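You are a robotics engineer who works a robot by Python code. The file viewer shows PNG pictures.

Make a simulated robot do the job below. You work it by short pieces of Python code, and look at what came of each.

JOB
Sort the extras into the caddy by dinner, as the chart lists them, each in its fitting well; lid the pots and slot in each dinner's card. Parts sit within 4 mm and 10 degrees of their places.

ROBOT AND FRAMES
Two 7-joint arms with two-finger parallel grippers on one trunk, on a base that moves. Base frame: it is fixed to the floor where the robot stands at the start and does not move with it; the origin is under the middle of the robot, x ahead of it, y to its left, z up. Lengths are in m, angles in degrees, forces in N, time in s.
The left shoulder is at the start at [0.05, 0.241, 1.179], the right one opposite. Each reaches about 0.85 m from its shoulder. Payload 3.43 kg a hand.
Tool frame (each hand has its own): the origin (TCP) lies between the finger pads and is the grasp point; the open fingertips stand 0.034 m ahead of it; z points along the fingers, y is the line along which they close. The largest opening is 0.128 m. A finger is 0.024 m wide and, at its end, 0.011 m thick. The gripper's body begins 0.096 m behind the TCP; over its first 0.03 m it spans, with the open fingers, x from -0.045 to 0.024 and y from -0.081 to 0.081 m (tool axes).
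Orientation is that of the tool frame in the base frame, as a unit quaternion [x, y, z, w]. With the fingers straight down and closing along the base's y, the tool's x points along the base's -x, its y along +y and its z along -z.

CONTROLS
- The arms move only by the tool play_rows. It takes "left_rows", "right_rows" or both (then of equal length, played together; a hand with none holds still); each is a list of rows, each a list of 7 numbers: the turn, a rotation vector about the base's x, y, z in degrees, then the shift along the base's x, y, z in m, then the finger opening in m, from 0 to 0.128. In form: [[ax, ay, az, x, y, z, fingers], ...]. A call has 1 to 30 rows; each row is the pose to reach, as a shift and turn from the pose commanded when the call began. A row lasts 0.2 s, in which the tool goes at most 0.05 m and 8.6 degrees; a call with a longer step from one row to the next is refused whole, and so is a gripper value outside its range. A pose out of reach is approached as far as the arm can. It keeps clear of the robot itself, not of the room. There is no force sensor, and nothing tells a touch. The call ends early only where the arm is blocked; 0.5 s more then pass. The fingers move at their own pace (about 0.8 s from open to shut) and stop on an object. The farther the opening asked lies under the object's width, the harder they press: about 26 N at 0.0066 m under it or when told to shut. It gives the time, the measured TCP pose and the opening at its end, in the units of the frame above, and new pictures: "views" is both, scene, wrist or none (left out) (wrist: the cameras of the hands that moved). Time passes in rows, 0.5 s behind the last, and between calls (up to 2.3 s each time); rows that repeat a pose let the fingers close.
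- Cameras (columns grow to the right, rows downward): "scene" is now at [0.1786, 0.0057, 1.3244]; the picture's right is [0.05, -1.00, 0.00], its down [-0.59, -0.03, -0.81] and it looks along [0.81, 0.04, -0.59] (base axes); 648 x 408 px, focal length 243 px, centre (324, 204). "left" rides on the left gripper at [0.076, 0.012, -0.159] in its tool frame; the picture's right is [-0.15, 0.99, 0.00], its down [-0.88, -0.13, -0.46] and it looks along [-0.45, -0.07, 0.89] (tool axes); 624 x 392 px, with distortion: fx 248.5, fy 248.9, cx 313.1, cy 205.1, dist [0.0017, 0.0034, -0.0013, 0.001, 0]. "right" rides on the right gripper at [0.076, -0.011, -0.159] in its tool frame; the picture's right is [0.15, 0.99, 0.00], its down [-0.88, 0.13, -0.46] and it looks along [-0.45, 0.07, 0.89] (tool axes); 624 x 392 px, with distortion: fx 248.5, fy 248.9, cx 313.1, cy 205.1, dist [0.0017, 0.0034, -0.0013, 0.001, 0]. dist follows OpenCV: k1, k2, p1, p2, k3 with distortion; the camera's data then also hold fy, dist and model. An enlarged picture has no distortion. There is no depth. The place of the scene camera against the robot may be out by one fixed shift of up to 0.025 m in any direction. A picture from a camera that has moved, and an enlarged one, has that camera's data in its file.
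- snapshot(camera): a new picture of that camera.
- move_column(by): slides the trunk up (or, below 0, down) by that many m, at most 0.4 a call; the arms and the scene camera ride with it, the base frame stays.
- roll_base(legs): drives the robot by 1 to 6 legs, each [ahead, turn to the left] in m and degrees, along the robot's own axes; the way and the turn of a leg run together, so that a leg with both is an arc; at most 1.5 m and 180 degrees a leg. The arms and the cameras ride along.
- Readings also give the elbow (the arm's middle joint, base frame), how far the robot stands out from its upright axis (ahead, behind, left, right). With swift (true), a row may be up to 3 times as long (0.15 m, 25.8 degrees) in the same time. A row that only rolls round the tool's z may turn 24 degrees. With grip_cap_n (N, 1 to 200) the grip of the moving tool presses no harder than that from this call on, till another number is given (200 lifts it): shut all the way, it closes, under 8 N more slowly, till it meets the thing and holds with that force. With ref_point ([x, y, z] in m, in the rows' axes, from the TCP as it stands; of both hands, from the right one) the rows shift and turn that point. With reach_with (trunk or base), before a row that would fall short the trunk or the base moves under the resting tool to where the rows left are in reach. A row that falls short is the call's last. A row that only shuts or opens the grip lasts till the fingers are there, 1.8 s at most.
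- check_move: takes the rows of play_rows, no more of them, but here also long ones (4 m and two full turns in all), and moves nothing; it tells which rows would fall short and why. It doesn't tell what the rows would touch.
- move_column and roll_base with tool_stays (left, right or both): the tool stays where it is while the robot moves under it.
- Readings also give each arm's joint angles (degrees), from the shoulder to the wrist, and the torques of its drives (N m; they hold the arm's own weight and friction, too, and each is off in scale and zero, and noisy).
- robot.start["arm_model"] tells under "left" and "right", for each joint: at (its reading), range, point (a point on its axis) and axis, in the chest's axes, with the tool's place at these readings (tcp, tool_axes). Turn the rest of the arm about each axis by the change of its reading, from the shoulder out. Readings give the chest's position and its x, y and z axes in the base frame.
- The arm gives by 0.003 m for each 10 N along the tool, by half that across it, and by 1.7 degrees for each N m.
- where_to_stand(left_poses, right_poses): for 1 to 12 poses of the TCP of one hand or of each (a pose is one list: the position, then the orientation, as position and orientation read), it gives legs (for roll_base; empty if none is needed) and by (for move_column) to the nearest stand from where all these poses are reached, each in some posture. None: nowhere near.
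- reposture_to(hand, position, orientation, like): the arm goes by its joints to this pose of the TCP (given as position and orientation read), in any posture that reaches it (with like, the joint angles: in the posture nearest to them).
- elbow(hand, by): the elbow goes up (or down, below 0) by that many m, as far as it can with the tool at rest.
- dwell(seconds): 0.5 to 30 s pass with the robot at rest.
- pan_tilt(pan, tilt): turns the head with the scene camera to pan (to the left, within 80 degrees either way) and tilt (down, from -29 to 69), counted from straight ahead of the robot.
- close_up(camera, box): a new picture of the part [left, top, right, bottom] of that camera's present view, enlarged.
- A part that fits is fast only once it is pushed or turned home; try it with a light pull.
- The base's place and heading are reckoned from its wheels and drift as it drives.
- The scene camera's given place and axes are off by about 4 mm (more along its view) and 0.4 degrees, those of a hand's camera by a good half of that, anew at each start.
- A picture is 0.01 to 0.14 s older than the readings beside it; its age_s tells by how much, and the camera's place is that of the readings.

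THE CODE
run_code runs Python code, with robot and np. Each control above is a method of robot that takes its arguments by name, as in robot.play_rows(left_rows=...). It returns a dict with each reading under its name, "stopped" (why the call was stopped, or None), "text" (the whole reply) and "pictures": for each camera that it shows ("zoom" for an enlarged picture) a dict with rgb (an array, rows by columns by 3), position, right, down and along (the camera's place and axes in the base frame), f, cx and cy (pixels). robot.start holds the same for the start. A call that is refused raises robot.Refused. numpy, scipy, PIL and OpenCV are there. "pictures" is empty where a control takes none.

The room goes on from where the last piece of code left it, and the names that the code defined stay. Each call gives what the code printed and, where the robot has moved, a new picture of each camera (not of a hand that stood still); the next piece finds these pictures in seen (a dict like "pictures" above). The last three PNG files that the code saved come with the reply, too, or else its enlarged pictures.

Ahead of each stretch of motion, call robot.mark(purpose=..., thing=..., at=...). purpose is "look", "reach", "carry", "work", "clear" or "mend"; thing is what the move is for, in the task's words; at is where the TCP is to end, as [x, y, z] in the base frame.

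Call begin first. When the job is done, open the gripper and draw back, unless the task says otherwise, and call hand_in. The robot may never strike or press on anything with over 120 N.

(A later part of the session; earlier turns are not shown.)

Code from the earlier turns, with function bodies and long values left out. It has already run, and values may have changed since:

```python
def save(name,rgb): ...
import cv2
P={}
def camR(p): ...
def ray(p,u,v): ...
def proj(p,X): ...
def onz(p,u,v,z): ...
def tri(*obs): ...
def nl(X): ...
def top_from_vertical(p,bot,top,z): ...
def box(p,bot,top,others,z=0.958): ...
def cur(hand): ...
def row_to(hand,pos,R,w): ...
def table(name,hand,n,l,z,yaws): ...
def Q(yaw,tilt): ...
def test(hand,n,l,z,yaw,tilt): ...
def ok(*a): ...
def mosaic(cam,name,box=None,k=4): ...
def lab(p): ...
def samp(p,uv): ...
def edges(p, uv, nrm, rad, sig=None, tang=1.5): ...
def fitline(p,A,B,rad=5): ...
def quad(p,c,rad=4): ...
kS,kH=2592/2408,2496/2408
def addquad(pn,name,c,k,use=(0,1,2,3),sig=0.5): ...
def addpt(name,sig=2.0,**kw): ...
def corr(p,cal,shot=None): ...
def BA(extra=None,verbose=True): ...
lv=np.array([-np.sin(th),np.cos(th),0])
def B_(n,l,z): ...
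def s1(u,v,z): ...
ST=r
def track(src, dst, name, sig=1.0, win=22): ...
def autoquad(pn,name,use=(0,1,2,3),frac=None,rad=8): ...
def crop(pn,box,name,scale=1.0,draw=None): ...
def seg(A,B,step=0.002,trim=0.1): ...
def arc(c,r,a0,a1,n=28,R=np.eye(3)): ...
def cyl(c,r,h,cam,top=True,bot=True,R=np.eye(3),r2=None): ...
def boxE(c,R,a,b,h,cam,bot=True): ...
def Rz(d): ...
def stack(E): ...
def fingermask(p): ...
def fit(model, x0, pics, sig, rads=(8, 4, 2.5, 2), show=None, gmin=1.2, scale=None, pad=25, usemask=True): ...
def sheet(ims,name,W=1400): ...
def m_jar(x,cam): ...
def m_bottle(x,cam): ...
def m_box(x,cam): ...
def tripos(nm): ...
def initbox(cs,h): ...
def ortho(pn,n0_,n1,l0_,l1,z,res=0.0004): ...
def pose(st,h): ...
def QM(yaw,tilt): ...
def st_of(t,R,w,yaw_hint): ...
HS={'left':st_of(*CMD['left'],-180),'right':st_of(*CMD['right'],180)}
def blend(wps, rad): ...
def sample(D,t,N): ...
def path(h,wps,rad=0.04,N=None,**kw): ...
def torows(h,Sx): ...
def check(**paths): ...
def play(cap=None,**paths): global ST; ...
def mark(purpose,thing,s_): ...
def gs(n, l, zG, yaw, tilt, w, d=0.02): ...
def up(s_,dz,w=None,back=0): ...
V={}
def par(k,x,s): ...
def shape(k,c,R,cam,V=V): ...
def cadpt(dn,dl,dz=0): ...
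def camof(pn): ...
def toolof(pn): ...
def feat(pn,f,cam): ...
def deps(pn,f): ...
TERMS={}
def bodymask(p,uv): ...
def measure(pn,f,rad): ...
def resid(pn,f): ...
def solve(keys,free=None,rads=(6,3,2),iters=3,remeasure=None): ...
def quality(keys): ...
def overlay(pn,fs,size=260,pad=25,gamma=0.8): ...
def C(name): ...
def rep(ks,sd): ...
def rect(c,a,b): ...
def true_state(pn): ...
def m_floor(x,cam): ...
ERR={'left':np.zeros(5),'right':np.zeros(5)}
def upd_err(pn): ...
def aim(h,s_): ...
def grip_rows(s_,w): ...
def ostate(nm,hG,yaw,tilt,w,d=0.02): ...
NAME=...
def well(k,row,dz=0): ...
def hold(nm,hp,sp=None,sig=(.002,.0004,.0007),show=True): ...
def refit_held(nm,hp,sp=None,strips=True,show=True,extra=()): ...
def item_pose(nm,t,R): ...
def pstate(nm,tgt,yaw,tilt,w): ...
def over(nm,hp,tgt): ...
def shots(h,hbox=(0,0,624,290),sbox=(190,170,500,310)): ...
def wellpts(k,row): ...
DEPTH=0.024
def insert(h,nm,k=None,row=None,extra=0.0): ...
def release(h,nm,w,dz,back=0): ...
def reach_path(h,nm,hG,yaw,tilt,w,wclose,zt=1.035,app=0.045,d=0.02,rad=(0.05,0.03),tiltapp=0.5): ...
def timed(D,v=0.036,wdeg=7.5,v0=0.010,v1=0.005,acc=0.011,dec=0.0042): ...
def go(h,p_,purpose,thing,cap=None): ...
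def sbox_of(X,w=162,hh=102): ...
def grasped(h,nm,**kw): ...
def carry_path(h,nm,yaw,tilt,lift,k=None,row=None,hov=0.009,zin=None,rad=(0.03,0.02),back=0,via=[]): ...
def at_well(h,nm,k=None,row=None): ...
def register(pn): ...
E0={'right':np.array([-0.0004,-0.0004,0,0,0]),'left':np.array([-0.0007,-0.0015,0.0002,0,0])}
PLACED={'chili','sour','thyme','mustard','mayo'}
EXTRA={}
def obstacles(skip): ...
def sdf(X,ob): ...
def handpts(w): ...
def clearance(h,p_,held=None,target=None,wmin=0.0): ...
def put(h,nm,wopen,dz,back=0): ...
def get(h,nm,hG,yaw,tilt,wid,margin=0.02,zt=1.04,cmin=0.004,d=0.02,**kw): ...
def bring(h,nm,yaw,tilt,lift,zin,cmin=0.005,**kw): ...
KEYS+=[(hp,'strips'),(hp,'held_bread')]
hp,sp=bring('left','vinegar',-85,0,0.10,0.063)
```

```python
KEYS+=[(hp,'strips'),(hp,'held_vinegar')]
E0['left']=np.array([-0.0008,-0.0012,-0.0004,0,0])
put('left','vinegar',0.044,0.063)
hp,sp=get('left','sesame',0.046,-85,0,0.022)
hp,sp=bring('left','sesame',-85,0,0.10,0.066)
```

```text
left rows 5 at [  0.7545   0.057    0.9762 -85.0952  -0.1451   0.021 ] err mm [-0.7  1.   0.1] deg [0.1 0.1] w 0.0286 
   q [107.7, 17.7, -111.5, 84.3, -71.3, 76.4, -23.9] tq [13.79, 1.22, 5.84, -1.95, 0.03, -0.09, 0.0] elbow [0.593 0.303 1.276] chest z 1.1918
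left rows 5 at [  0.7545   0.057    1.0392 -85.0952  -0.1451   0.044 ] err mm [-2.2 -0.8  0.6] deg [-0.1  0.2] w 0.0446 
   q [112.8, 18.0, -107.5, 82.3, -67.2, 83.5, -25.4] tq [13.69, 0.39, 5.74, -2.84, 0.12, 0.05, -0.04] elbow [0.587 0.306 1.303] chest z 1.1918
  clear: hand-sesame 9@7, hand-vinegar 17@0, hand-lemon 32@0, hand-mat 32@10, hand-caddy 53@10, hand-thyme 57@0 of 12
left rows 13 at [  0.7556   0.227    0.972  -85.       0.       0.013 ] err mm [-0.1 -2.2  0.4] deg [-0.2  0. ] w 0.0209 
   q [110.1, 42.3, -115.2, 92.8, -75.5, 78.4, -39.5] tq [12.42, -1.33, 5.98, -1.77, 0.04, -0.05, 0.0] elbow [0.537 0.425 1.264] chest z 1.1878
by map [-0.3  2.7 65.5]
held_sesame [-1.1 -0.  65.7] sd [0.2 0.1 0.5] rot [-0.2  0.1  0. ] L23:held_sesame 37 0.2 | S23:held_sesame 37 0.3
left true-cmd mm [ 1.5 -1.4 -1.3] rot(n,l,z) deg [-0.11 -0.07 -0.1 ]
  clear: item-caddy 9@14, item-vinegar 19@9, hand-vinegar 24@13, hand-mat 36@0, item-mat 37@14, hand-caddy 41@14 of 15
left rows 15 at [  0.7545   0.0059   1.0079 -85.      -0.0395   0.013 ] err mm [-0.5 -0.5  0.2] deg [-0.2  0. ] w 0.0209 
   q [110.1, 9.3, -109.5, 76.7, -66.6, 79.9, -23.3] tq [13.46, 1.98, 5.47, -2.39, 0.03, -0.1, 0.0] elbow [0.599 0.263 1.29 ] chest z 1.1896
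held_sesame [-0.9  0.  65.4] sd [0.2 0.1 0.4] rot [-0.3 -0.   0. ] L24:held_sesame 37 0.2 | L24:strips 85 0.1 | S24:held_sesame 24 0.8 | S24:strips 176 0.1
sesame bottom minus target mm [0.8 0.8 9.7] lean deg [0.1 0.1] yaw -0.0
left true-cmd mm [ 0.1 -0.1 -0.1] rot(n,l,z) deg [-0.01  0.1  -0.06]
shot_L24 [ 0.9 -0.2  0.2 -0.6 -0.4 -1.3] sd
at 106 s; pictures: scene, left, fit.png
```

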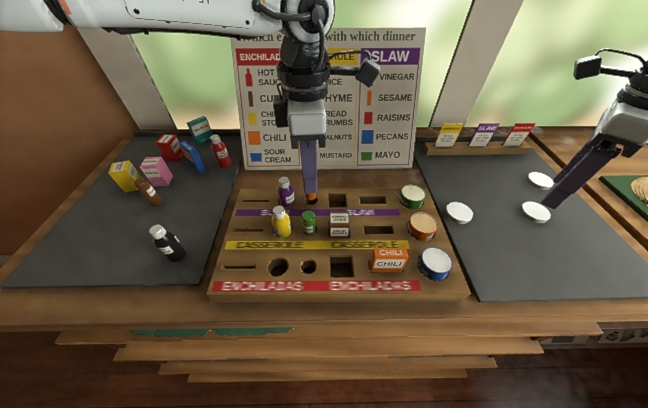

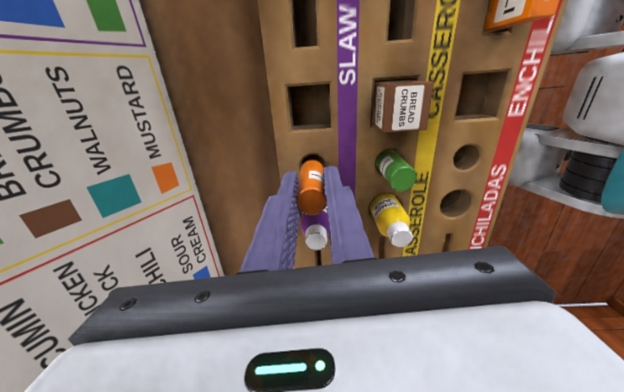

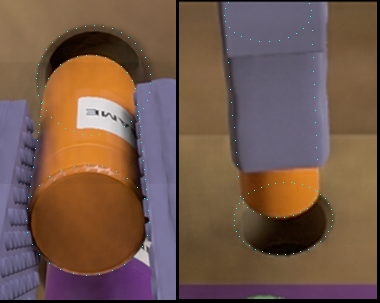

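```python
KEYS+=[(hp,'strips'),(hp,'held_sesame')]
E0['left']=np.array([-0.0005,-0.001,-0.0004,0,0])
put('left','sesame',0.036,0.066)
hp,sp=get('left','cumin',0.046,-80,0,0.022)
hp,sp=bring('left','cumin',-80,0,0.10,0.063)
```

```text
left rows 5 at [  0.7536   0.0049   0.9744 -84.9438  -0.1496   0.013 ] err mm [-1.2 -0.3  0.7] deg [-0.2  0.1] w 0.0209 
   q [107.2, 9.1, -111.1, 77.9, -69.0, 76.6, -22.0] tq [13.39, 1.79, 5.53, -2.4, 0.03, -0.13, -0.01] elbow [0.603 0.259 1.273] chest z 1.1896
left rows 5 at [  0.7536   0.0049   1.0404 -84.9438  -0.1496   0.036 ] err mm [-0.3 -1.6  0.1] deg [-0.3  0.1] w 0.0359 
   q [112.3, 9.3, -107.0, 75.4, -65.3, 83.7, -23.7] tq [13.29, 1.78, 5.35, -3.09, 0.06, 0.02, -0.01] elbow [0.592 0.257 1.3  ] chest z 1.1896
  clear: hand-cumin 10@12, hand-vinegar 18@2, hand-cocoa 18@14, hand-sesame 32@0, hand-mat 32@14, hand-lemon 35@1 of 16
left rows 17 at [  0.7702   0.3427   0.972  -80.       0.       0.013 ] err mm [-1.7 -0.6  0.9] deg [0. 0.] w 0.021 
   q [110.5, 53.1, -117.1, 85.0, -76.9, 80.8, -52.2] tq [11.98, -2.65, 5.95, -1.6, 0.07, -0.02, 0.0] elbow [0.494 0.467 1.25 ] chest z 1.1899
by map [ 0.7 -1.2 66.1]
held_cumin [ 0.5  0.1 66.1] sd [0.2 0.2 0.6] rot [0.2 0.  0. ] L25:held_cumin 34 0.4 | S25:held_cumin 25 0.2
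left true-cmd mm [-1.5 -0.6 -0. ] rot(n,l,z) deg [-0.04 -0.08  0.04]
  clear: item-caddy 9@18, item-lemon 25@11, hand-cocoa 29@0, hand-mat 36@0, item-mat 37@18, hand-thyme 40@18 of 19
left rows 19 at [  0.606    0.0074   1.0083 -80.       0.2344   0.013 ] err mm [-1.2 -2.  -0.3] deg [-0.1  0. ] w 0.021 
   q [119.2, 15.8, -108.8, 111.9, -66.6, 71.2, 7.5] tq [10.11, 2.2, 5.03, -2.43, -0.04, -0.12, -0.02] elbow [0.574 0.294 1.333] chest z 1.1899
held_cumin [ 0.6  0.1 66.4] sd [0.2 0.1 0.5] rot [-0.3  0.1  0. ] L26:held_cumin 39 0.2 | L26:strips 84 0.1 | S26:held_cumin 9 0.2 | S26:strips 156 0.1
cumin bottom minus target mm [-0.3 -0.7  8.8] lean deg [0.  0.5] yaw -0.1
left true-cmd mm [-0.9 -1.6 -0.4] rot(n,l,z) deg [ 0.01 -0.07 -0.03]
shot_L26 [-0.2  0.1  1.3  0.4  0.1  0.4] sd
at 118 s; pictures: scene, left, fit.png
```

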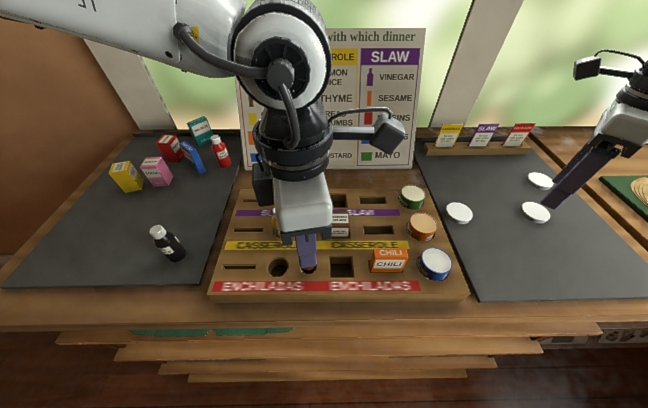

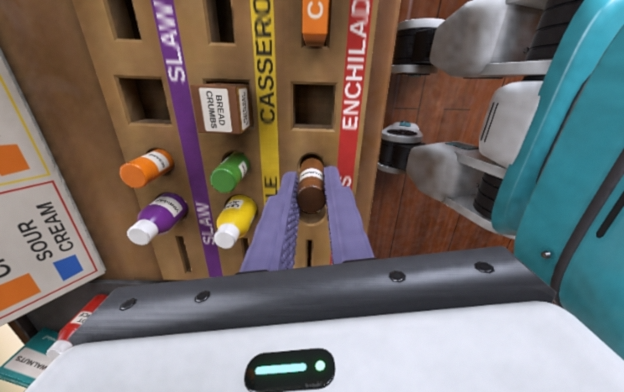

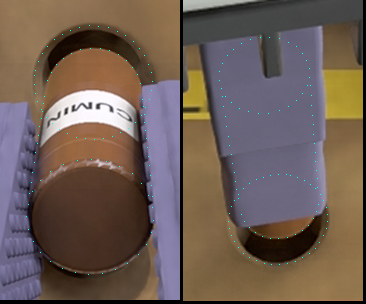

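```python
KEYS+=[(hp,'strips'),(hp,'held_cumin')]
E0['left']=np.array([-0.0007,-0.0011,-0.0004,0,0])
put('left','cumin',0.036,0.066)
hp,sp=get('left','stock',0.046,np.degrees(V['o_stock'][2])-90,0,0.0334)
FARPIC,_=shots('left',(0,0,312,290),None)
hp,sp=bring('left','stock',-90,0,0.10,0.063)
```

```text
left rows 5 at [  0.6065   0.0076   0.9758 -79.9735  -0.2309   0.013 ] err mm [-2.8 -2.4 -0.4] deg [-0.1 -0.1] w 0.0209 
   q [116.9, 14.0, -112.4, 112.5, -70.2, 67.4, 9.2] tq [10.43, 1.91, 5.16, -2.14, 0.0, -0.11, 0.01] elbow [0.582 0.284 1.322] chest z 1.1909
left rows 5 at [  0.6065   0.0076   1.0418 -79.9735  -0.2309   0.036 ] err mm [-1.8 -0.3  0.9] deg [0.  0.1] w 0.0358 
   q [122.1, 16.3, -105.8, 110.2, -62.5, 75.3, 5.9] tq [10.27, 1.31, 5.2, -3.37, 0.1, 0.03, -0.04] elbow [0.564 0.296 1.346] chest z 1.1909
  clear: hand-stock 9@16, hand-lemon 19@2, hand-cocoa 32@16, hand-mat 32@18, hand-cumin 33@1, hand-soy 38@7 of 20
left rows 21 at [  0.8251   0.4191   0.972  -71.3297   0.       0.0244] err mm [-0.4 -1.1  0.9] deg [0.1 0.1] w 0.0329 
   q [105.5, 46.6, -117.3, 58.0, -72.3, 82.3, -63.5] tq [13.52, -2.61, 4.89, -2.13, 0.06, -0.01, 0.0] elbow [0.528 0.439 1.244] chest z 1.1906
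by map [-0.4  0.5 66.7]
held_stock [-0.7  0.1 66.6] sd [0.2 0.2 0.4] rot [-0.3  0.1 -0.1] L27:held_stock 61 0.4 | S27:held_stock 63 0.2
left true-cmd mm [-0.  -1.2  0.4] rot(n,l,z) deg [-0.23 -0.01  0.13]
  clear: item-caddy 9@22, item-lemon 16@14, item-cumin 25@19, item-cocoa 26@2, hand-bread 30@22, hand-cocoa 30@0 of 23
left rows 23 at [  0.6064  -0.0481   1.0088 -89.6636  -0.1245   0.0244] err mm [-1.5 -0.3  0.8] deg [-0.  -0.3] w 0.0329 
   q [119.1, 5.0, -107.9, 103.0, -63.7, 71.0, -1.0] tq [10.7, 2.77, 5.33, -2.7, -0.02, -0.08, 0.03] elbow [0.581 0.237 1.336] chest z 1.1894
held_stock [-0.8  0.1 66.9] sd [0.1 0.2 0.3] rot [-0.5  0.   0.1] L29:held_stock 57 0.5 | L29:strips 96 0.1 | S29:held_stock 76 0.7 | S29:strips 149 0.1
stock bottom minus target mm [0.2 0.2 9. ] lean deg [-0.2 -0.1] yaw 0.2
left true-cmd mm [-0.8 -1.2 -0.2] rot(n,l,z) deg [ 0.22 -0.13 -0.04]
shot_L29 [ 0.2 -1.  -0.1 -0.4  0.2  0.7] sd
at 131 s; pictures: scene, left, fit.png
```

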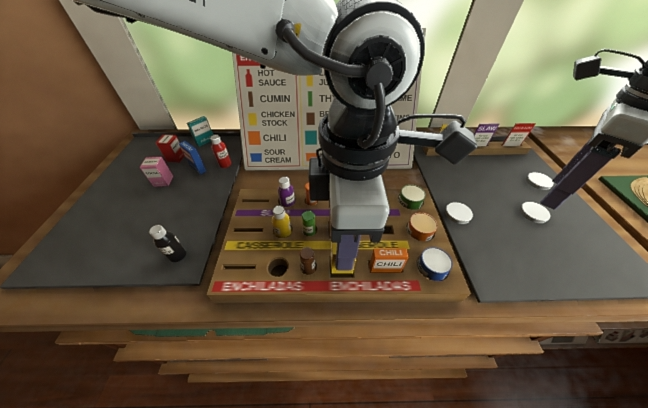

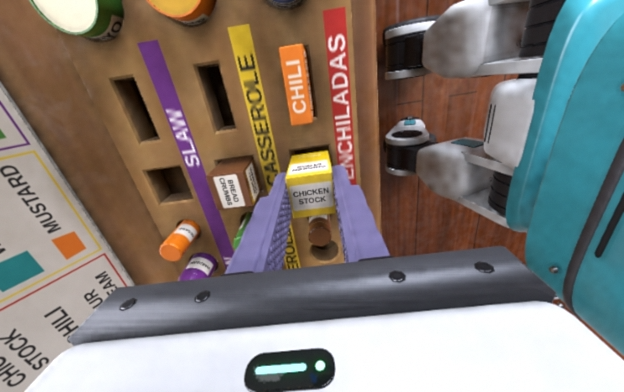

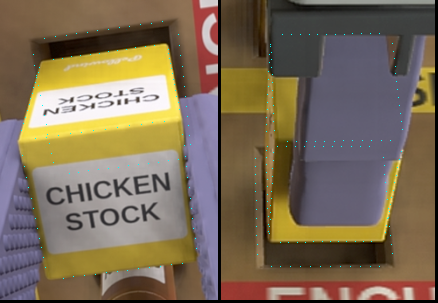

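```python
KEYS+=[(hp,'strips'),(hp,'held_stock')]+[(FARPIC,f) for f in('cocoa','raisin','pecan','walnut','hot')]
put('left','stock',0.048,0.066)
sd=solve(KEYS,rads=(6,3,2)); print(quality([k for k in KEYS if k[0]==FARPIC])); rep(['cal_left','cad','zm','shot_'+FARPIC,'o_hot','o_pecan','o_raisin','o_walnut','o_cocoa'],sd)
S=C('S1'); bl=nl(tri((S,909*kS,602*kS),(C('L1'),1456*kH,934*kH))[0]); print('chart bl',bl)
o,d=ray(S,853*kS,75*kS); t=(bl[1]-o@lv)/(d@lv); tl=nl(o+t*d); print('tl',tl, 'br',nl(onz(S,1530*kS,597*kS,bl[2])))
_sdf=sdf
def sdf(X,ob):
    if ob[0] is None:
        u=(tl-bl)[[0,2]]; L=np.linalg.norm(u); u=u/L; Y=(X-bl)[:,[0,2]]; a_=Y@u; b_=Y@np.array([-u[1],u[0]])
        q=np.c_[np.abs(a_-L/2)-L/2,np.abs(b_+0.01)-0.01,np.abs(X[:,1]-(bl[1]-0.21))-0.21]; return np.linalg.norm(np.maximum(q,0),axis=1)+np.minimum(q.max(1),0)
    return _sdf(X,ob)
EXTRA['chart']=(None,)
for yaw,tilt in[(-45,12),(-25,12)]:
    g,p_=reach_path('left','hot',0.047,yaw,tilt,0.05,0.021,zt=1.04); clearance('left',p_[:-1]); print(check(left=p_))
```

```text
left rows 5 at [  0.6064  -0.0482   0.9761 -89.9014  -0.052    0.0244] err mm [-1.6 -2.3  0.1] deg [ 0.2 -0.4] w 0.0329 
   q [116.3, 3.7, -110.7, 103.7, -67.2, 67.6, 0.8] tq [10.44, 3.05, 5.15, -2.33, -0.03, -0.11, 0.04] elbow [0.582 0.228 1.321] chest z 1.1894
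left rows 5 at [  0.6064  -0.0482   1.0421 -89.9014  -0.052    0.048 ] err mm [-0.6 -0.9 -0.3] deg [0.2 0.3] w 0.048 
   q [121.1, 6.5, -104.4, 101.8, -61.1, 74.9, -2.3] tq [10.56, 2.35, 5.29, -2.92, 0.06, -0.13, 0.04] elbow [0.57  0.243 1.346] chest z 1.1894
L28:cocoa 27 0.4 | L28:raisin 101 0.5 | L28:pecan 1 1.5 | L28:walnut 12 0.2
cal_left [ 1.3 -0.9  1.2 -0.1 -0.7 -5.4] sd [0.2 0.2 0.3 0.5 0.6 0.6]
cad [563.8 151.8 932.8   1.1] sd [0.2 0.3 0.3 0.6]
zm [905.7] sd [0.4]
shot_L28 [ 0.1  0.1 -0.1 -0.1 -0.3  0.1] sd [0.4 0.4 0.4 0.9 0.9 0.9]
o_hot [903.6 230.2  -0. ] sd [  0.6   0.4 200. ]
o_pecan [887.7 293.3 856.6] sd [0.4 0.4 3.9]
o_raisin [929.9 363.8 -84.4] sd [0.4 0.4 3.2]
o_walnut [1004.1  311.9 -721.8] sd [ 0.5  0.5 15.3]
o_cocoa [841.4 358.7  84.3] sd [0.4 0.4 4.9]
chart bl [0.8882 0.1783 0.9031]
tl [1.034  0.1783 1.1641] br [ 0.8923 -0.2424  0.9031]
  clear: hand-hot 9@15, hand-lemon 17@5, hand-vinegar 18@4, hand-chart 25@16, hand-pecan 30@16, hand-mat 31@16 of 18
every row is in reach
  clear: hand-hot 9@15, hand-chart 16@16, hand-lemon 17@5, hand-pecan 18@16, hand-vinegar 19@4, hand-mat 31@16 of 18
every row is in reach
at 134 s; pictures: scene, left
```

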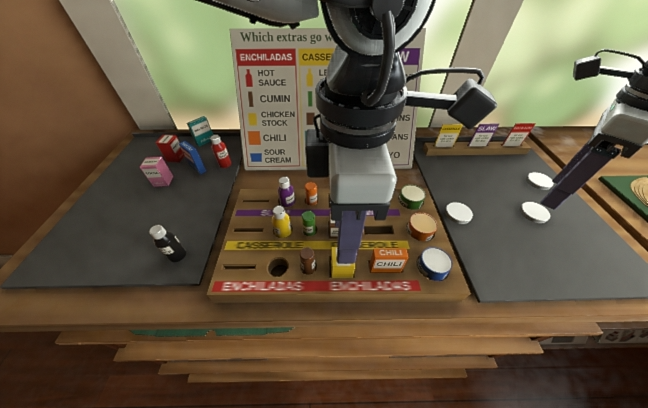

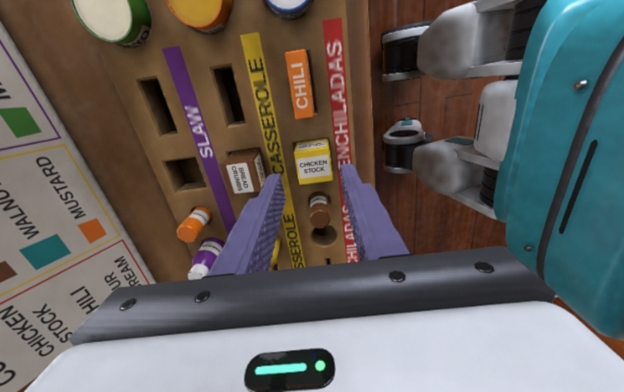

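```python
hp,sp=get('left','hot',0.047,-48,12,0.030)
FAR2,_=shots('left',(0,60,468,290),None)
ks=[(FAR2,f) for f in('pecan','walnut','raisin','cocoa')]
sheet([overlay(pn,['pecan'],330) for pn in('S3','L3',FAR2)]+[overlay(FAR2,['walnut'],330)],'fit.png')
```

```text
clear: hand-hot 9@14, hand-lemon 17@5, hand-vinegar 18@4, hand-chart 27@16, hand-mat 31@16, hand-pecan 32@16 of 18
left rows 19 at [  0.9015   0.2344   0.9727 -48.      12.       0.021 ] err mm [-0.8 -2.9  0.1] deg [-0.2 -0. ] w 0.0286 
   q [101.9, 28.1, -115.2, 52.7, -63.5, 70.8, -29.0] tq [15.61, -0.52, 4.77, -2.23, 0.16, -0.23, 0.02] elbow [0.585 0.358 1.242] chest z 1.1915
by map [-11.1  -1.9  64.6]
held_hot [-10.5  -0.3  64.8] sd [0.2 0.1 0.5] rot [-0.  0. -0.] L30:held_hot 85 0.4 | S30:held_hot 29 0.6
left true-cmd mm [-0.5 -3.4 -1.3] rot(n,l,z) deg [-0.31  0.25 -0.12]
at 139 s; pictures: scene, left, fit.png
```

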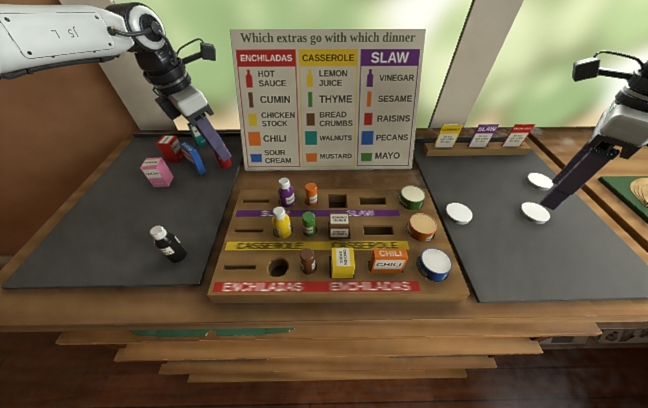

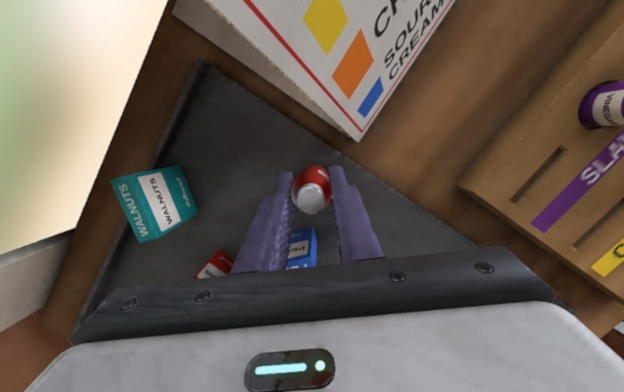

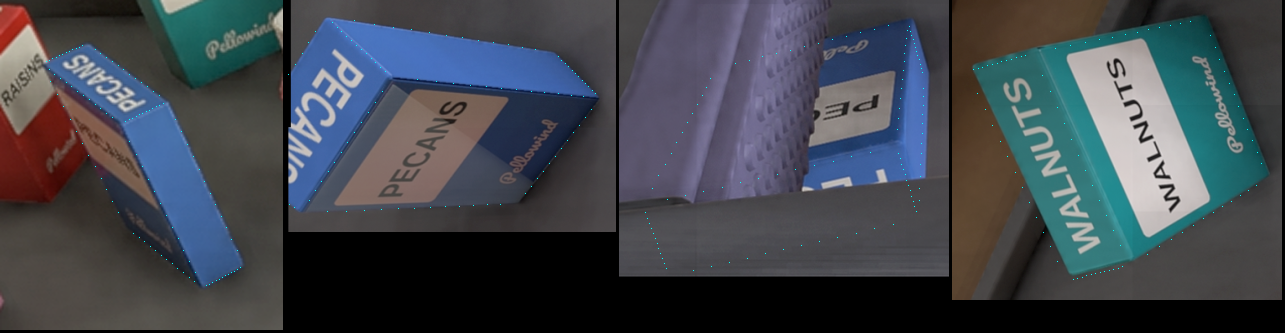

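```python
KEYS+=[(FAR2,'walnut'),(FAR2,'strips')]
hp,sp=bring('left','hot',-60,12,0.095,0.06,back=0.0)
```

```text
clear: item-caddy 9@17, item-lemon 16@11, hand-cumin 17@17, item-cumin 25@17, hand-lemon 29@16, hand-chart 29@0 of 18
left rows 18 at [  0.6044   0.0595   1.0078 -60.      12.0267   0.021 ] err mm [-1.6 -2.  -0.2] deg [ 0.  -0.1] w 0.0285 
   q [125.2, 32.8, -115.8, 128.0, -74.9, 58.4, 27.2] tq [9.94, 0.4, 5.24, -2.3, 0.02, -0.18, 0.03] elbow [0.531 0.382 1.338] chest z 1.1912
held_hot [-10.5  -0.2  64.9] sd [0.2 0.1 0.4] rot [-0.1  0.   0. ] L32:held_hot 72 0.3 | L32:strips 99 0.1 | S32:held_hot 31 0.2 | S32:strips 142 0.1
hot bottom minus target mm [-0.5 -0.3  8.6] lean deg [-0.4 -0.2] yaw -11.8
left true-cmd mm [-1.3 -1.4 -0.6] rot(n,l,z) deg [ 0.08 -0.11  0.12]
shot_L32 [-0.8  0.5  0.9  0.6  0.  -0.8] sd
at 143 s; pictures: scene, left, fit.png
```

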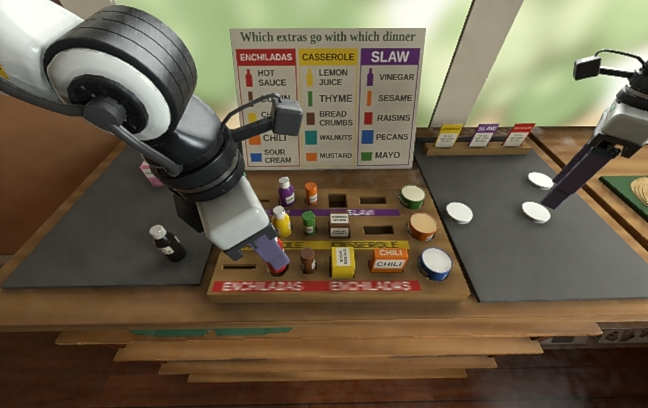

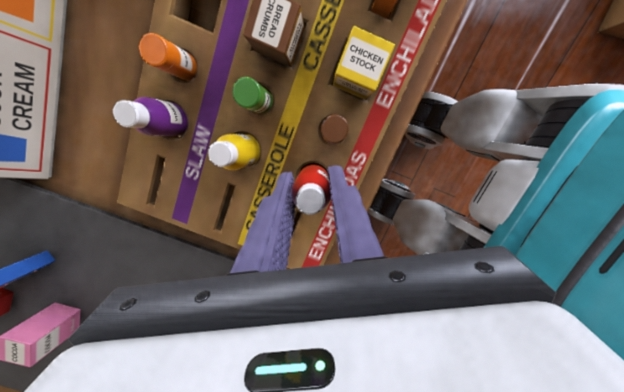

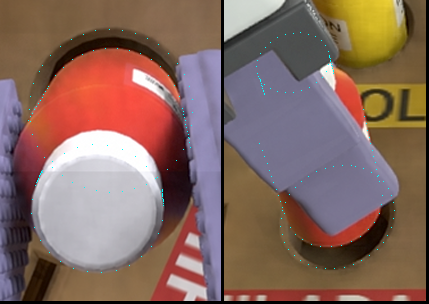

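```python
KEYS+=[(hp,'strips'),(hp,'held_hot')]
E0['left']=np.array([-0.0008,-0.0012,-0.0004,0,0])
put('left','hot',0.044,0.066)
sd=solve(KEYS,rads=(6,3,2)); rep(['shot_'+FAR2,'o_pecan','o_raisin','o_walnut'],sd)
hp,sp=get('left','pecan',0.049,np.degrees(V['o_pecan'][2])-90,9,0.0495,margin=0.016)
```

```text
left rows 5 at [  0.605    0.0598   0.9753 -60.1239  12.0197   0.021 ] err mm [-2.1 -1.7 -0.9] deg [ 0.2 -0.1] w 0.0285 
   q [122.2, 31.2, -119.7, 128.6, -81.1, 54.4, 30.1] tq [9.91, 0.44, 4.99, -1.72, -0.11, -0.21, 0.05] elbow [0.541 0.373 1.329] chest z 1.1917
left rows 5 at [  0.605    0.0598   1.0413 -60.1239  12.0197   0.044 ] err mm [-1.1  0.9  0.9] deg [0.2 0.1] w 0.0444 
   q [127.9, 34.4, -112.1, 126.4, -69.1, 62.7, 24.0] tq [8.67, -0.79, 4.71, -3.25, -0.11, -0.25, -0.01] elbow [0.519 0.384 1.349] chest z 1.1917
shot_L31 [-0.1  1.   0.   0.4  0.1  0.2] sd [0.4 0.4 0.4 0.9 0.9 1. ]
o_pecan [887.8 293.1 855.6] sd [0.4 0.4 3.9]
o_raisin [929.9 363.4 -84.7] sd [0.4 0.4 3.2]
o_walnut [1004.   311.5 -724.6] sd [0.5 0.4 5.6]
  clear: hand-pecan 6@14, hand-raisin 10@15, hand-hot 17@1, hand-lemon 25@1, hand-mat 34@15, hand-cumin 40@0 of 17
left rows 18 at [  0.8862   0.2963   0.9749 -40.9777   9.       0.0405] err mm [-1.7 -0.5  1.5] deg [-0.1  0.2] w 0.0485 
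   q [105.6, 33.8, -120.3, 55.4, -62.8, 72.2, -26.0] tq [14.99, -1.69, 4.83, -2.72, 0.14, -0.18, -0.02] elbow [0.564 0.387 1.252] chest z 1.188
by map [-7.4  0.4 68.5]
held_pecan [-7.6  0.  68.5] sd [0.3 0.4 0.6] rot [ 0.1 -0.  -0.2] L33:held_pecan 7 0.1 | S33:held_pecan 43 0.2
left true-cmd mm [-0.8 -0.6 -0.3] rot(n,l,z) deg [-0.18 -0.11 -0.12]
at 150 s; pictures: scene, left, fit.png
```

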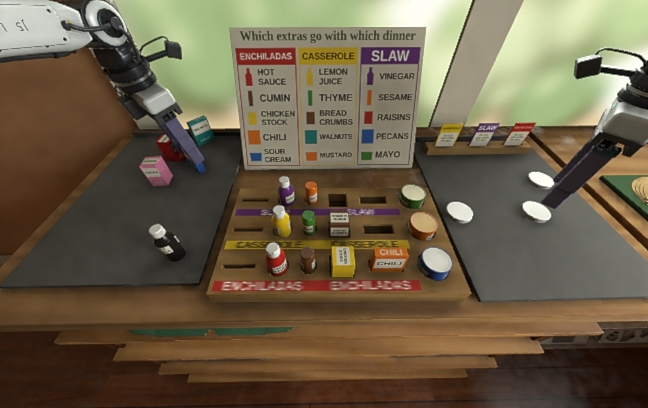

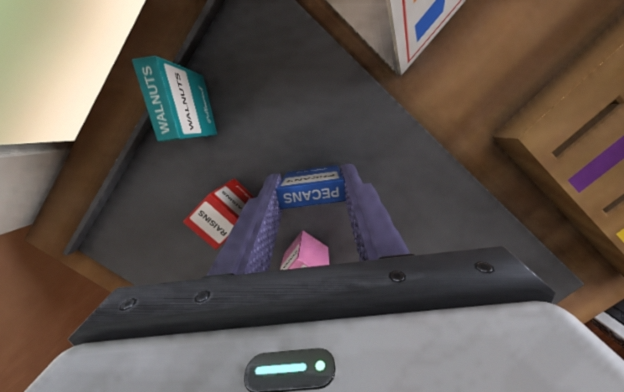

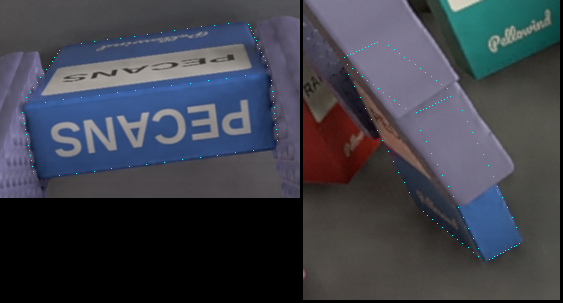

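```python
import inspect
def measure(pn,f,rad):
    p=P[pn]; c=camof(pn); X,T=stack(feat(pn,f,c['position'])); uv=proj(c,X); t=proj(c,X+T*1e-4)-uv; t/=np.linalg.norm(t,axis=1)[:,None]+1e-12; n=np.c_[-t[:,1],t[:,0]]
    H,W=p['rgb'].shape[:2]; ins=(uv[:,0]>14)&(uv[:,0]<W-14)&(uv[:,1]>14)&(uv[:,1]<H-14)&(((X-c['position'])@c['along'])>0.03)
    uv=np.where(ins[:,None],uv,20.); o,g=edges(p,uv,n,rad*p['f']/1000); w=np.clip((g-1.0)/3,0,1)*ins; tgt=uv+o[:,None]*n
    if f!='fingers':
        w=w*~bodymask(p,tgt)
        if not any(s_ in f for s_ in('vinegar','pecan','cardS')):
            ij=np.clip(tgt,0,[W-1,H-1]).astype(int); w=w*(1-p['fm'][ij[:,1],ij[:,0]])
    TERMS[pn,f]=(tgt,n,w,c['position'].copy()); return (w>0.2).sum()
refit_held('pecan',hp,sp,strips=False,show=False)
FAR3,_=shots('left',(100,20,412,260),None); KEYS+=[(FAR3,'walnut'),(FAR3,'raisin')]
hp,sp=bring('left','pecan',0,9,0.10,0.06)
```

```text
held_pecan [-7.8 -0.2 68.9] sd [0.2 0.2 0.4] rot [-0.2 -0.  -0.2] L33:held_pecan 80 0.7 | S33:held_pecan 58 0.4
  clear: item-caddy 9@20, hand-raisin 18@0, hand-mayo 26@20, item-mayo 29@20, item-raisin 32@0, item-sesame 33@13 of 21
left rows 21 at [ 0.7514 -0.1193  1.0115  0.1479  9.0141  0.0405] err mm [-2.8 -2.5  0.2] deg [-0.4 -0.1] w 0.0484 
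   q [117.7, -14.1, -120.1, 64.1, -56.2, 69.2, 66.7] tq [12.72, 4.25, 3.87, -4.62, -0.15, -0.11, 0.02] elbow [0.568 0.133 1.319] chest z 1.1906
held_pecan [-7.7  0.3 69. ] sd [0.2 0.2 0.3] rot [-0.3 -0.  -0.2] L35:held_pecan 76 0.4 | L35:strips 43 0.1 | S35:held_pecan 66 1.0 | S35:strips 170 0.1
pecan bottom minus target mm [-0.5 -1.6  8.6] lean deg [-0.   0.2] yaw -0.2
left true-cmd mm [-1.2 -2.  -0.6] rot(n,l,z) deg [-0.29  0.14 -0.25]
shot_L35 [ 0.1 -0.9 -1.1 -0.5 -0.3  0.3] sd
at 155 s; pictures: scene, left, fit.png
```

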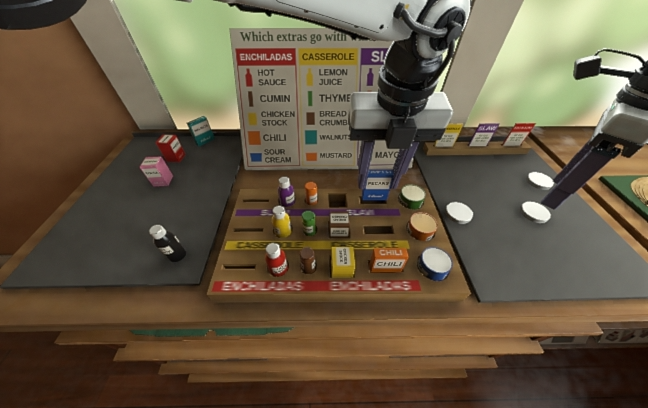

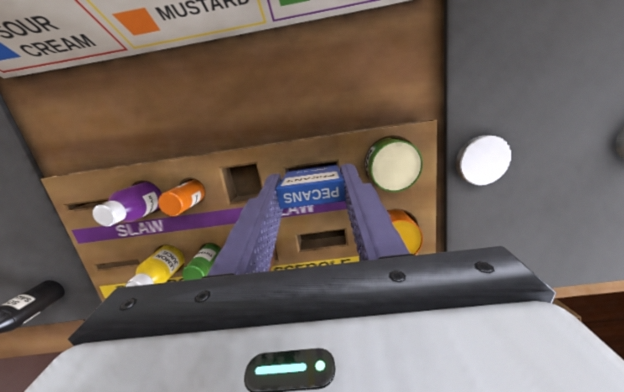

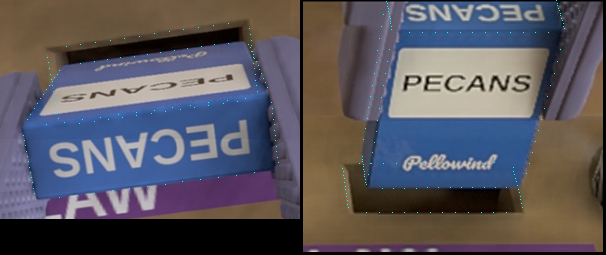

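```python
KEYS+=[(hp,'strips'),(hp,'held_pecan')]
put('left','pecan',0.062,0.066)
sd=solve(KEYS,rads=(6,3,2)); rep(['shot_'+FAR3,'o_raisin','o_walnut'],sd)
hp,sp=get('left','raisin',0.048,np.degrees(V['o_raisin'][2]),16,0.0334)
FAR4,_=shots('left',(235,0,547,196),None); KEYS+=[(FAR4,'walnut')]
hp,sp=bring('left','raisin',-90,16,0.10,0.063)
```

```text
left rows 5 at [ 0.7519 -0.118   0.9791  0.394   9.0122  0.0405] err mm [-1.4 -1.6  0.1] deg [-0.  -0.3] w 0.0484 
   q [112.9, -13.4, -119.3, 65.2, -62.0, 67.8, 69.7] tq [12.53, 3.22, 4.05, -3.64, -0.19, -0.16, 0.05] elbow [0.584 0.137 1.301] chest z 1.1901
left rows 5 at [ 0.7519 -0.118   1.0451  0.394   9.0122  0.062 ] err mm [-1.8  0.3  0. ] deg [-0.1 -0.2] w 0.0622 
   q [118.3, -12.3, -114.7, 62.7, -58.9, 74.9, 66.8] tq [12.26, 4.06, 4.09, -4.51, -0.06, -0.02, -0.05] elbow [0.572 0.143 1.326] chest z 1.1901
shot_L34 [-0.  -0.2 -0.2 -0.1  0.2  0.2] sd [0.4 0.3 0.3 0.9 0.9 0.9]
o_raisin [929.8 363.5 -86.7] sd [0.4 0.4 2.9]
o_walnut [1004.2  311.5 -726.5] sd [0.4 0.4 3.5]
  clear: hand-raisin 9@19, hand-vinegar 29@4, hand-mat 32@19, hand-pecan 34@2, hand-sesame 35@2, hand-walnut 38@19 of 21
left rows 22 at [ 0.9251  0.3652  0.9735 -4.9657 16.      0.0244] err mm [-1.7 -1.9  1.2] deg [-0.  -0.1] w 0.0331 
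   q [103.6, 35.8, -120.8, 49.1, -67.8, 64.9, 3.7] tq [15.09, -2.02, 4.18, -2.48, 0.02, -0.3, 0.05] elbow [0.562 0.398 1.241] chest z 1.1896
by map [-13.6   0.4  66.8]
held_raisin [-13.    0.1  66.4] sd [0.2 0.2 0.5] rot [-0.  0. -0.] L36:held_raisin 71 0.4 | S36:held_raisin 71 0.3
left true-cmd mm [-0.6 -0.8  0.3] rot(n,l,z) deg [0.01 0.1  0.12]
  clear: item-caddy 10@20, item-vinegar 17@13, item-sesame 25@17, hand-bread 31@20, item-pecan 31@17, hand-pecan 34@20 of 21
left rows 21 at [  0.7545  -0.0413   1.0098 -89.781   15.9169   0.0244] err mm [-0.9 -0.5 -0.1] deg [-0.1 -0.1] w 0.0331 
   q [107.5, 12.9, -106.9, 79.6, -62.8, 67.0, -29.4] tq [13.47, 1.52, 6.02, -2.17, 0.15, -0.41, 0.04] elbow [0.6   0.275 1.274] chest z 1.19
held_raisin [-12.9   0.1  66.4] sd [0.1 0.2 0.3] rot [-0.1 -0.3 -0.2] L38:held_raisin 60 0.2 | L38:strips 85 0.1 | S38:held_raisin 64 0.4 | S38:strips 171 0.1
raisin bottom minus target mm [ 0.  -0.1  8.7] lean deg [0.2 0.2] yaw -0.1
left true-cmd mm [-0.6 -1.2 -0.7] rot(n,l,z) deg [0.07 0.13 0.07]
shot_L38 [ 0.1  1.3 -0.7  0.6  0.2 -1.6] sd
at 168 s; pictures: scene, left, fit.png
```

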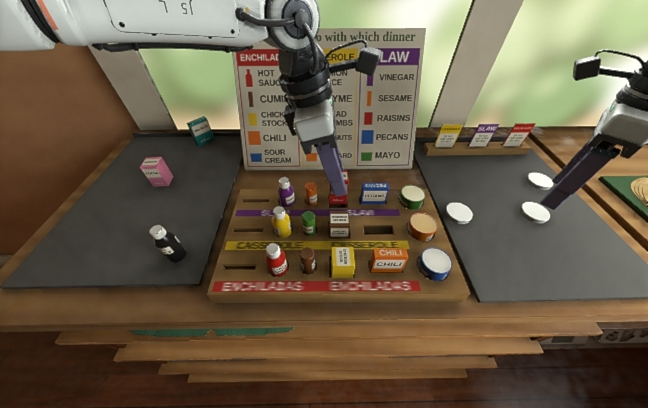

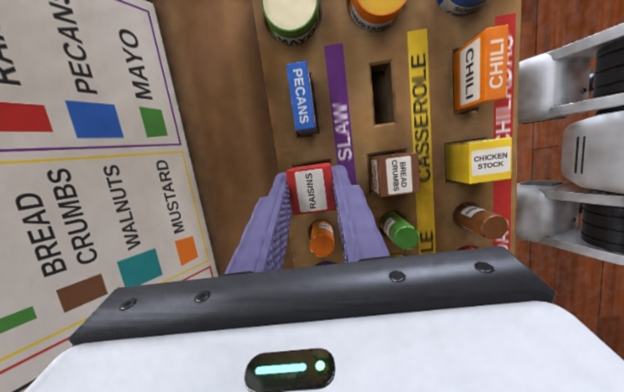

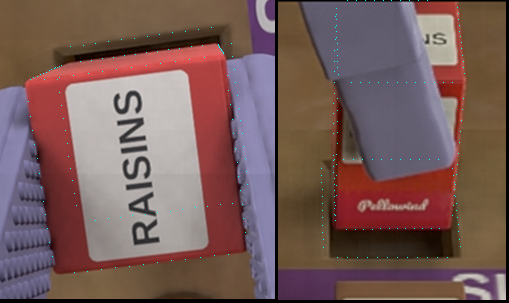

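```python
KEYS+=[(hp,'strips'),(hp,'held_raisin')]
put('left','raisin',0.048,0.066)
sd=solve(KEYS,rads=(6,3,2)); rep(['shot_'+FAR4,'o_walnut'],sd)
def reach_walnut(tilt):
    yaw=np.degrees(V['o_walnut'][2]); g=ostate('walnut',0.046,yaw,tilt,0.036,d=0.025); g[:2]-=0.004*np.array([np.cos(np.radians(yaw)),np.sin(np.radians(yaw))]); g=aim('left',g)
    v=-nl(QM(yaw,tilt*0.6)[:,2]); a_=g.copy(); a_[:3]+=v*(1.04-g[2])/v[2]
    p_=path('left',[a_,g],0.03); return np.vstack([p_,p_[-1:],grip_rows(g,0.006)])
for t in [42,46,50]:
    p_=reach_walnut(t); clearance('left',p_[:-1]); print(t,len(p_),check(left=p_))
```

```text
left rows 5 at [  0.7544  -0.0415   0.9773 -89.7298  15.6867   0.0244] err mm [-2.1 -2.5  0.8] deg [-0.1  0.1] w 0.0331 
   q [104.7, 12.6, -108.5, 80.4, -65.2, 63.8, -28.8] tq [14.1, 1.53, 5.96, -1.77, 0.15, -0.36, 0.05] elbow [0.607 0.278 1.262] chest z 1.19
left rows 5 at [  0.7544  -0.0415   1.0433 -89.7298  15.6867   0.048 ] err mm [-1.2 -1.7  0.8] deg [-0.1  0.1] w 0.0481 
   q [110.9, 12.5, -105.5, 78.0, -59.8, 70.4, -29.9] tq [13.64, 1.89, 5.88, -2.43, 0.17, -0.28, 0.02] elbow [0.596 0.273 1.293] chest z 1.1886
shot_L37 [-0.2  0.1 -0.5  0.2 -0.  -0.1] sd [0.4 0.4 0.4 0.9 0.9 1. ]
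o_walnut [1004.2  311.5 -725.3] sd [0.3 0.3 2.7]
  clear: hand-walnut 9@17, hand-vinegar 19@3, hand-chart 27@8, hand-sesame 32@2, hand-mat 32@18, hand-raisin 40@0 of 20
42 21 every row is in reach
  clear: hand-walnut 9@18, hand-vinegar 19@3, hand-chart 29@8, hand-sesame 32@2, hand-mat 32@18, hand-raisin 40@0 of 20
46 21 every row is in reach
  clear: hand-walnut 9@18, hand-vinegar 19@3, hand-mat 32@18, hand-sesame 32@2, hand-chart 32@8, hand-cocoa 33@18 of 20
50 21 every row is in reach
at 171 s; pictures: scene, left
```

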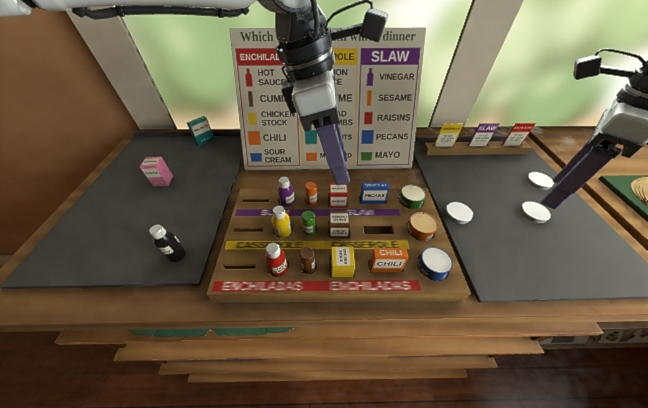

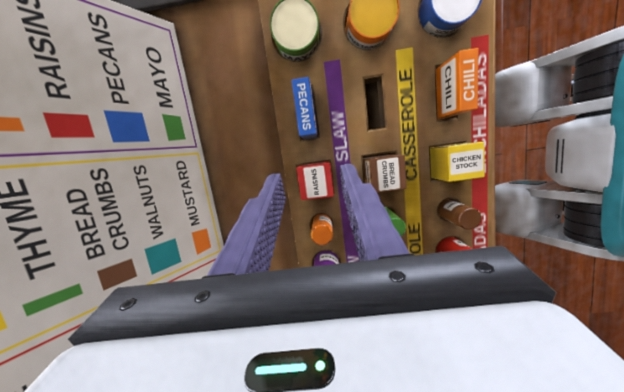

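```python
tilt=46; yaw=np.degrees(V['o_walnut'][2]); g=ostate('walnut',0.046,yaw,tilt,0.036,d=0.025); g[:2]-=0.004*np.array([np.cos(np.radians(yaw)),np.sin(np.radians(yaw))]); g=aim('left',g)
v=-nl(QM(yaw,tilt*0.6)[:,2]); a_=g.copy(); a_[:3]+=v*(1.04-g[2])/v[2]
via=(HS['left']+a_)/2; via[:3]=[0.81,0.19,1.046]
p_=path('left',[via,a_,g],[0.12,0.03]); p_=np.vstack([p_,p_[-1:],grip_rows(g,0.006)]); clearance('left',p_[:-1])
go('left',p_,'reach','walnuts'); hp,sp=grasped('left','walnut'); ERR['left']=E0['left'].copy()
s0=HS['left']; e=aim('left',pstate('walnut',well('flat',1,0.009),-90,46,s0[5])); via=(s0+e)/2; via[:3]=[0.79,0.19,s0[2]+0.10]
p_=carry_path('left','walnut',-90,46,0.09,zin=0.06,back=0.015,via=[via]); clearance('left',p_,'walnut',wmin=0.015); print(check(left=p_))
```

```text
clear: hand-walnut 9@17, hand-vinegar 19@3, hand-mat 32@18, hand-sesame 33@2, hand-raisin 41@0, hand-cocoa 41@18 of 20
left rows 21 at [  0.9885   0.3273   0.9696 -41.5583  46.       0.006 ] err mm [-2.8 -1.  -0.3] deg [ 0.  -0.1] w 0.0147 
   q [85.6, 37.5, -95.4, 34.1, -46.1, 53.6, -60.7] tq [15.17, 0.92, 4.22, -0.8, 0.6, -0.43, -0.03] elbow [0.565 0.401 1.17 ] chest z 1.1918
by map [-29.6   0.5  60.3]
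held_walnut [-28.6   0.1  60.6] sd [0.2 0.2 0.5] rot [0.1 0.1 0.2] L39:held_walnut 60 0.3 | S39:held_walnut 81 0.3
left true-cmd mm [-1.5 -0.1 -0.9] rot(n,l,z) deg [ 0.03 -0.02  0.22]
  clear: item-caddy 10@23, item-vinegar 16@14, item-mustard 29@23, item-bread 29@21, item-sesame 30@15, item-thyme 34@16 of 24
every row is in reach
at 176 s; pictures: scene, left, fit.png
```

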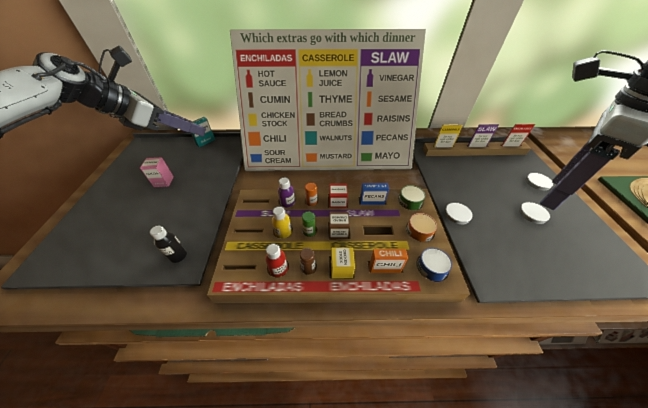

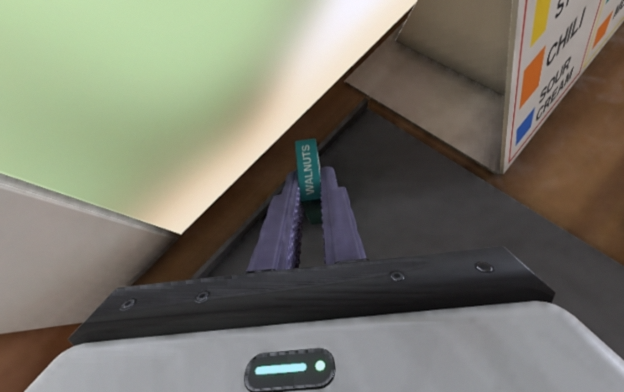

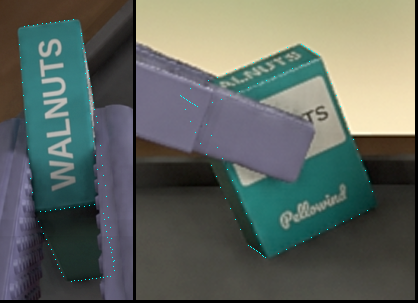

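```python
go('left',p_,'carry','walnuts'); hp,sp=at_well('left','walnut')
s0=HS['left']; e=aim('left',pstate('walnut',well('flat',1,-DEPTH),s0[3],s0[4],0.03)); clearance('left',path('left',[e]),None,wmin=0.03)
```

```text
left rows 24 at [  0.6806  -0.0953   1.005  -89.9029  46.0597   0.006 ] err mm [-0.6 -2.1 -0.6] deg [0.2 0. ] w 0.0147 
   q [100.2, 27.0, -106.1, 104.5, -64.8, 33.1, -26.0] tq [12.51, 0.05, 6.59, -1.32, 0.2, -0.82, 0.06] elbow [0.587 0.349 1.236] chest z 1.1907
held_walnut [-28.7   0.   60.8] sd [0.2 0.2 0.3] rot [0.2 0.1 0.2] L40:held_walnut 62 0.3 | L40:strips 49 0.1 | S40:held_walnut 71 0.2 | S40:strips 159 0.1
walnut bottom minus target mm [0.4 0.2 7.9] lean deg [ 0.2 -0.1] yaw 0.2
left true-cmd mm [-0.2 -1.  -1.2] rot(n,l,z) deg [0.07 0.31 0.19]
shot_L40 [-0.7  0.8 -0.7  0.8  0.4 -0. ] sd 
  clear: hand-caddy 8@2, hand-bread 13@2, hand-raisin 29@2, hand-stock 29@2, hand-sesame 32@2, hand-cumin 32@2 of 3
at 181 s; pictures: scene, left, fit.png
```

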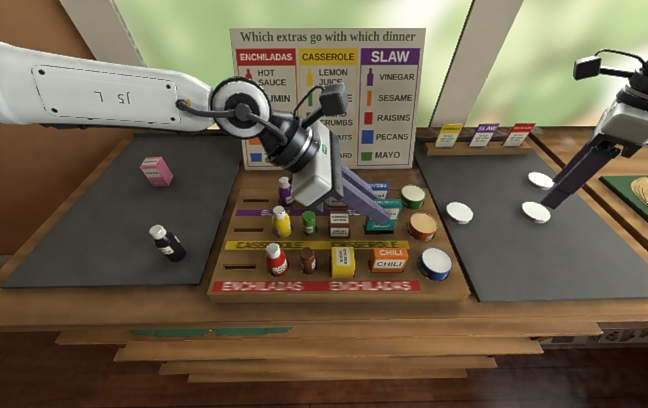

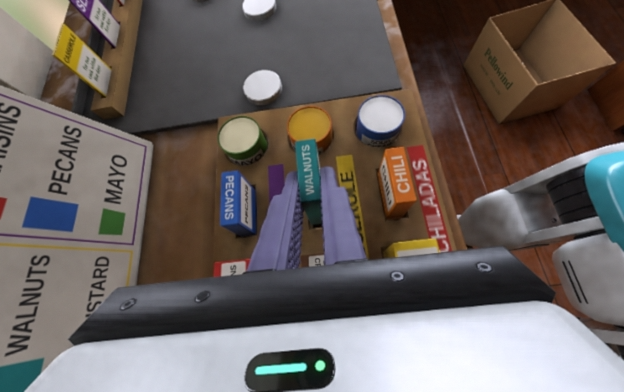

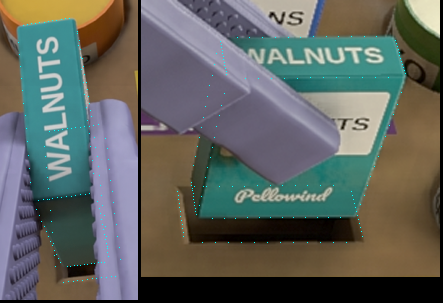

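```python
KEYS+=[(hp,'strips'),(hp,'held_walnut')]
insert('left','walnut'); PLACED.add('walnut'); ERR['left']=E0['left'].copy()
s0=HS['left'].copy(); s0[5]=0.030; HS['left'][5]=0.030
park=np.array([0.68,0.33,1.075,-90,46,0.06])
p_=np.vstack([s0[None],path('left',[up(s0,0.07,back=0.02),park],[0.04],v0=0.008,v1=0.008,dec=0.008)]); clearance('left',p_)
go('left',p_,'clear','walnuts')
mosaic('scene','SA',[180,160,504,310],k=6); register('SA'); mosaic('left','LA',[120,0,500,200]); register('LA')
mosaic('right','RA',[140,0,470,260]); register('RA')
save('a.png',cv2.resize(P['SA']['rgb'],None,fx=0.75,fy=0.75,interpolation=cv2.INTER_AREA))
```

```text
left rows 5 at [  0.68    -0.0954   0.9732 -90.1406  46.1573   0.006 ] err mm [-1.3 -1.3 -0.1] deg [ 0.  -0.1] w 0.0147 
   q [97.1, 26.4, -108.2, 104.1, -67.8, 30.2, -27.1] tq [12.19, 0.18, 6.61, -0.41, 0.18, -0.83, 0.02] elbow [0.589 0.349 1.22 ] chest z 1.1907
  clear: hand-walnut 7@1, hand-caddy 8@0, hand-bread 14@0, hand-raisin 29@0, hand-stock 30@0, hand-sesame 32@0 of 17
left rows 17 at [  0.68    0.33    1.075 -90.     46.      0.06 ] err mm [-2.5 -0.6 -0.5] deg [ 0.  -0.2] w 0.0625 
   q [98.5, 79.9, -91.5, 89.4, -43.5, 87.9, -78.3] tq [8.05, -1.32, 6.25, -0.25, 0.88, -0.15, -0.03] elbow [0.38  0.529 1.203] chest z 1.1905
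at 187 s; pictures: scene, left, a.png
```

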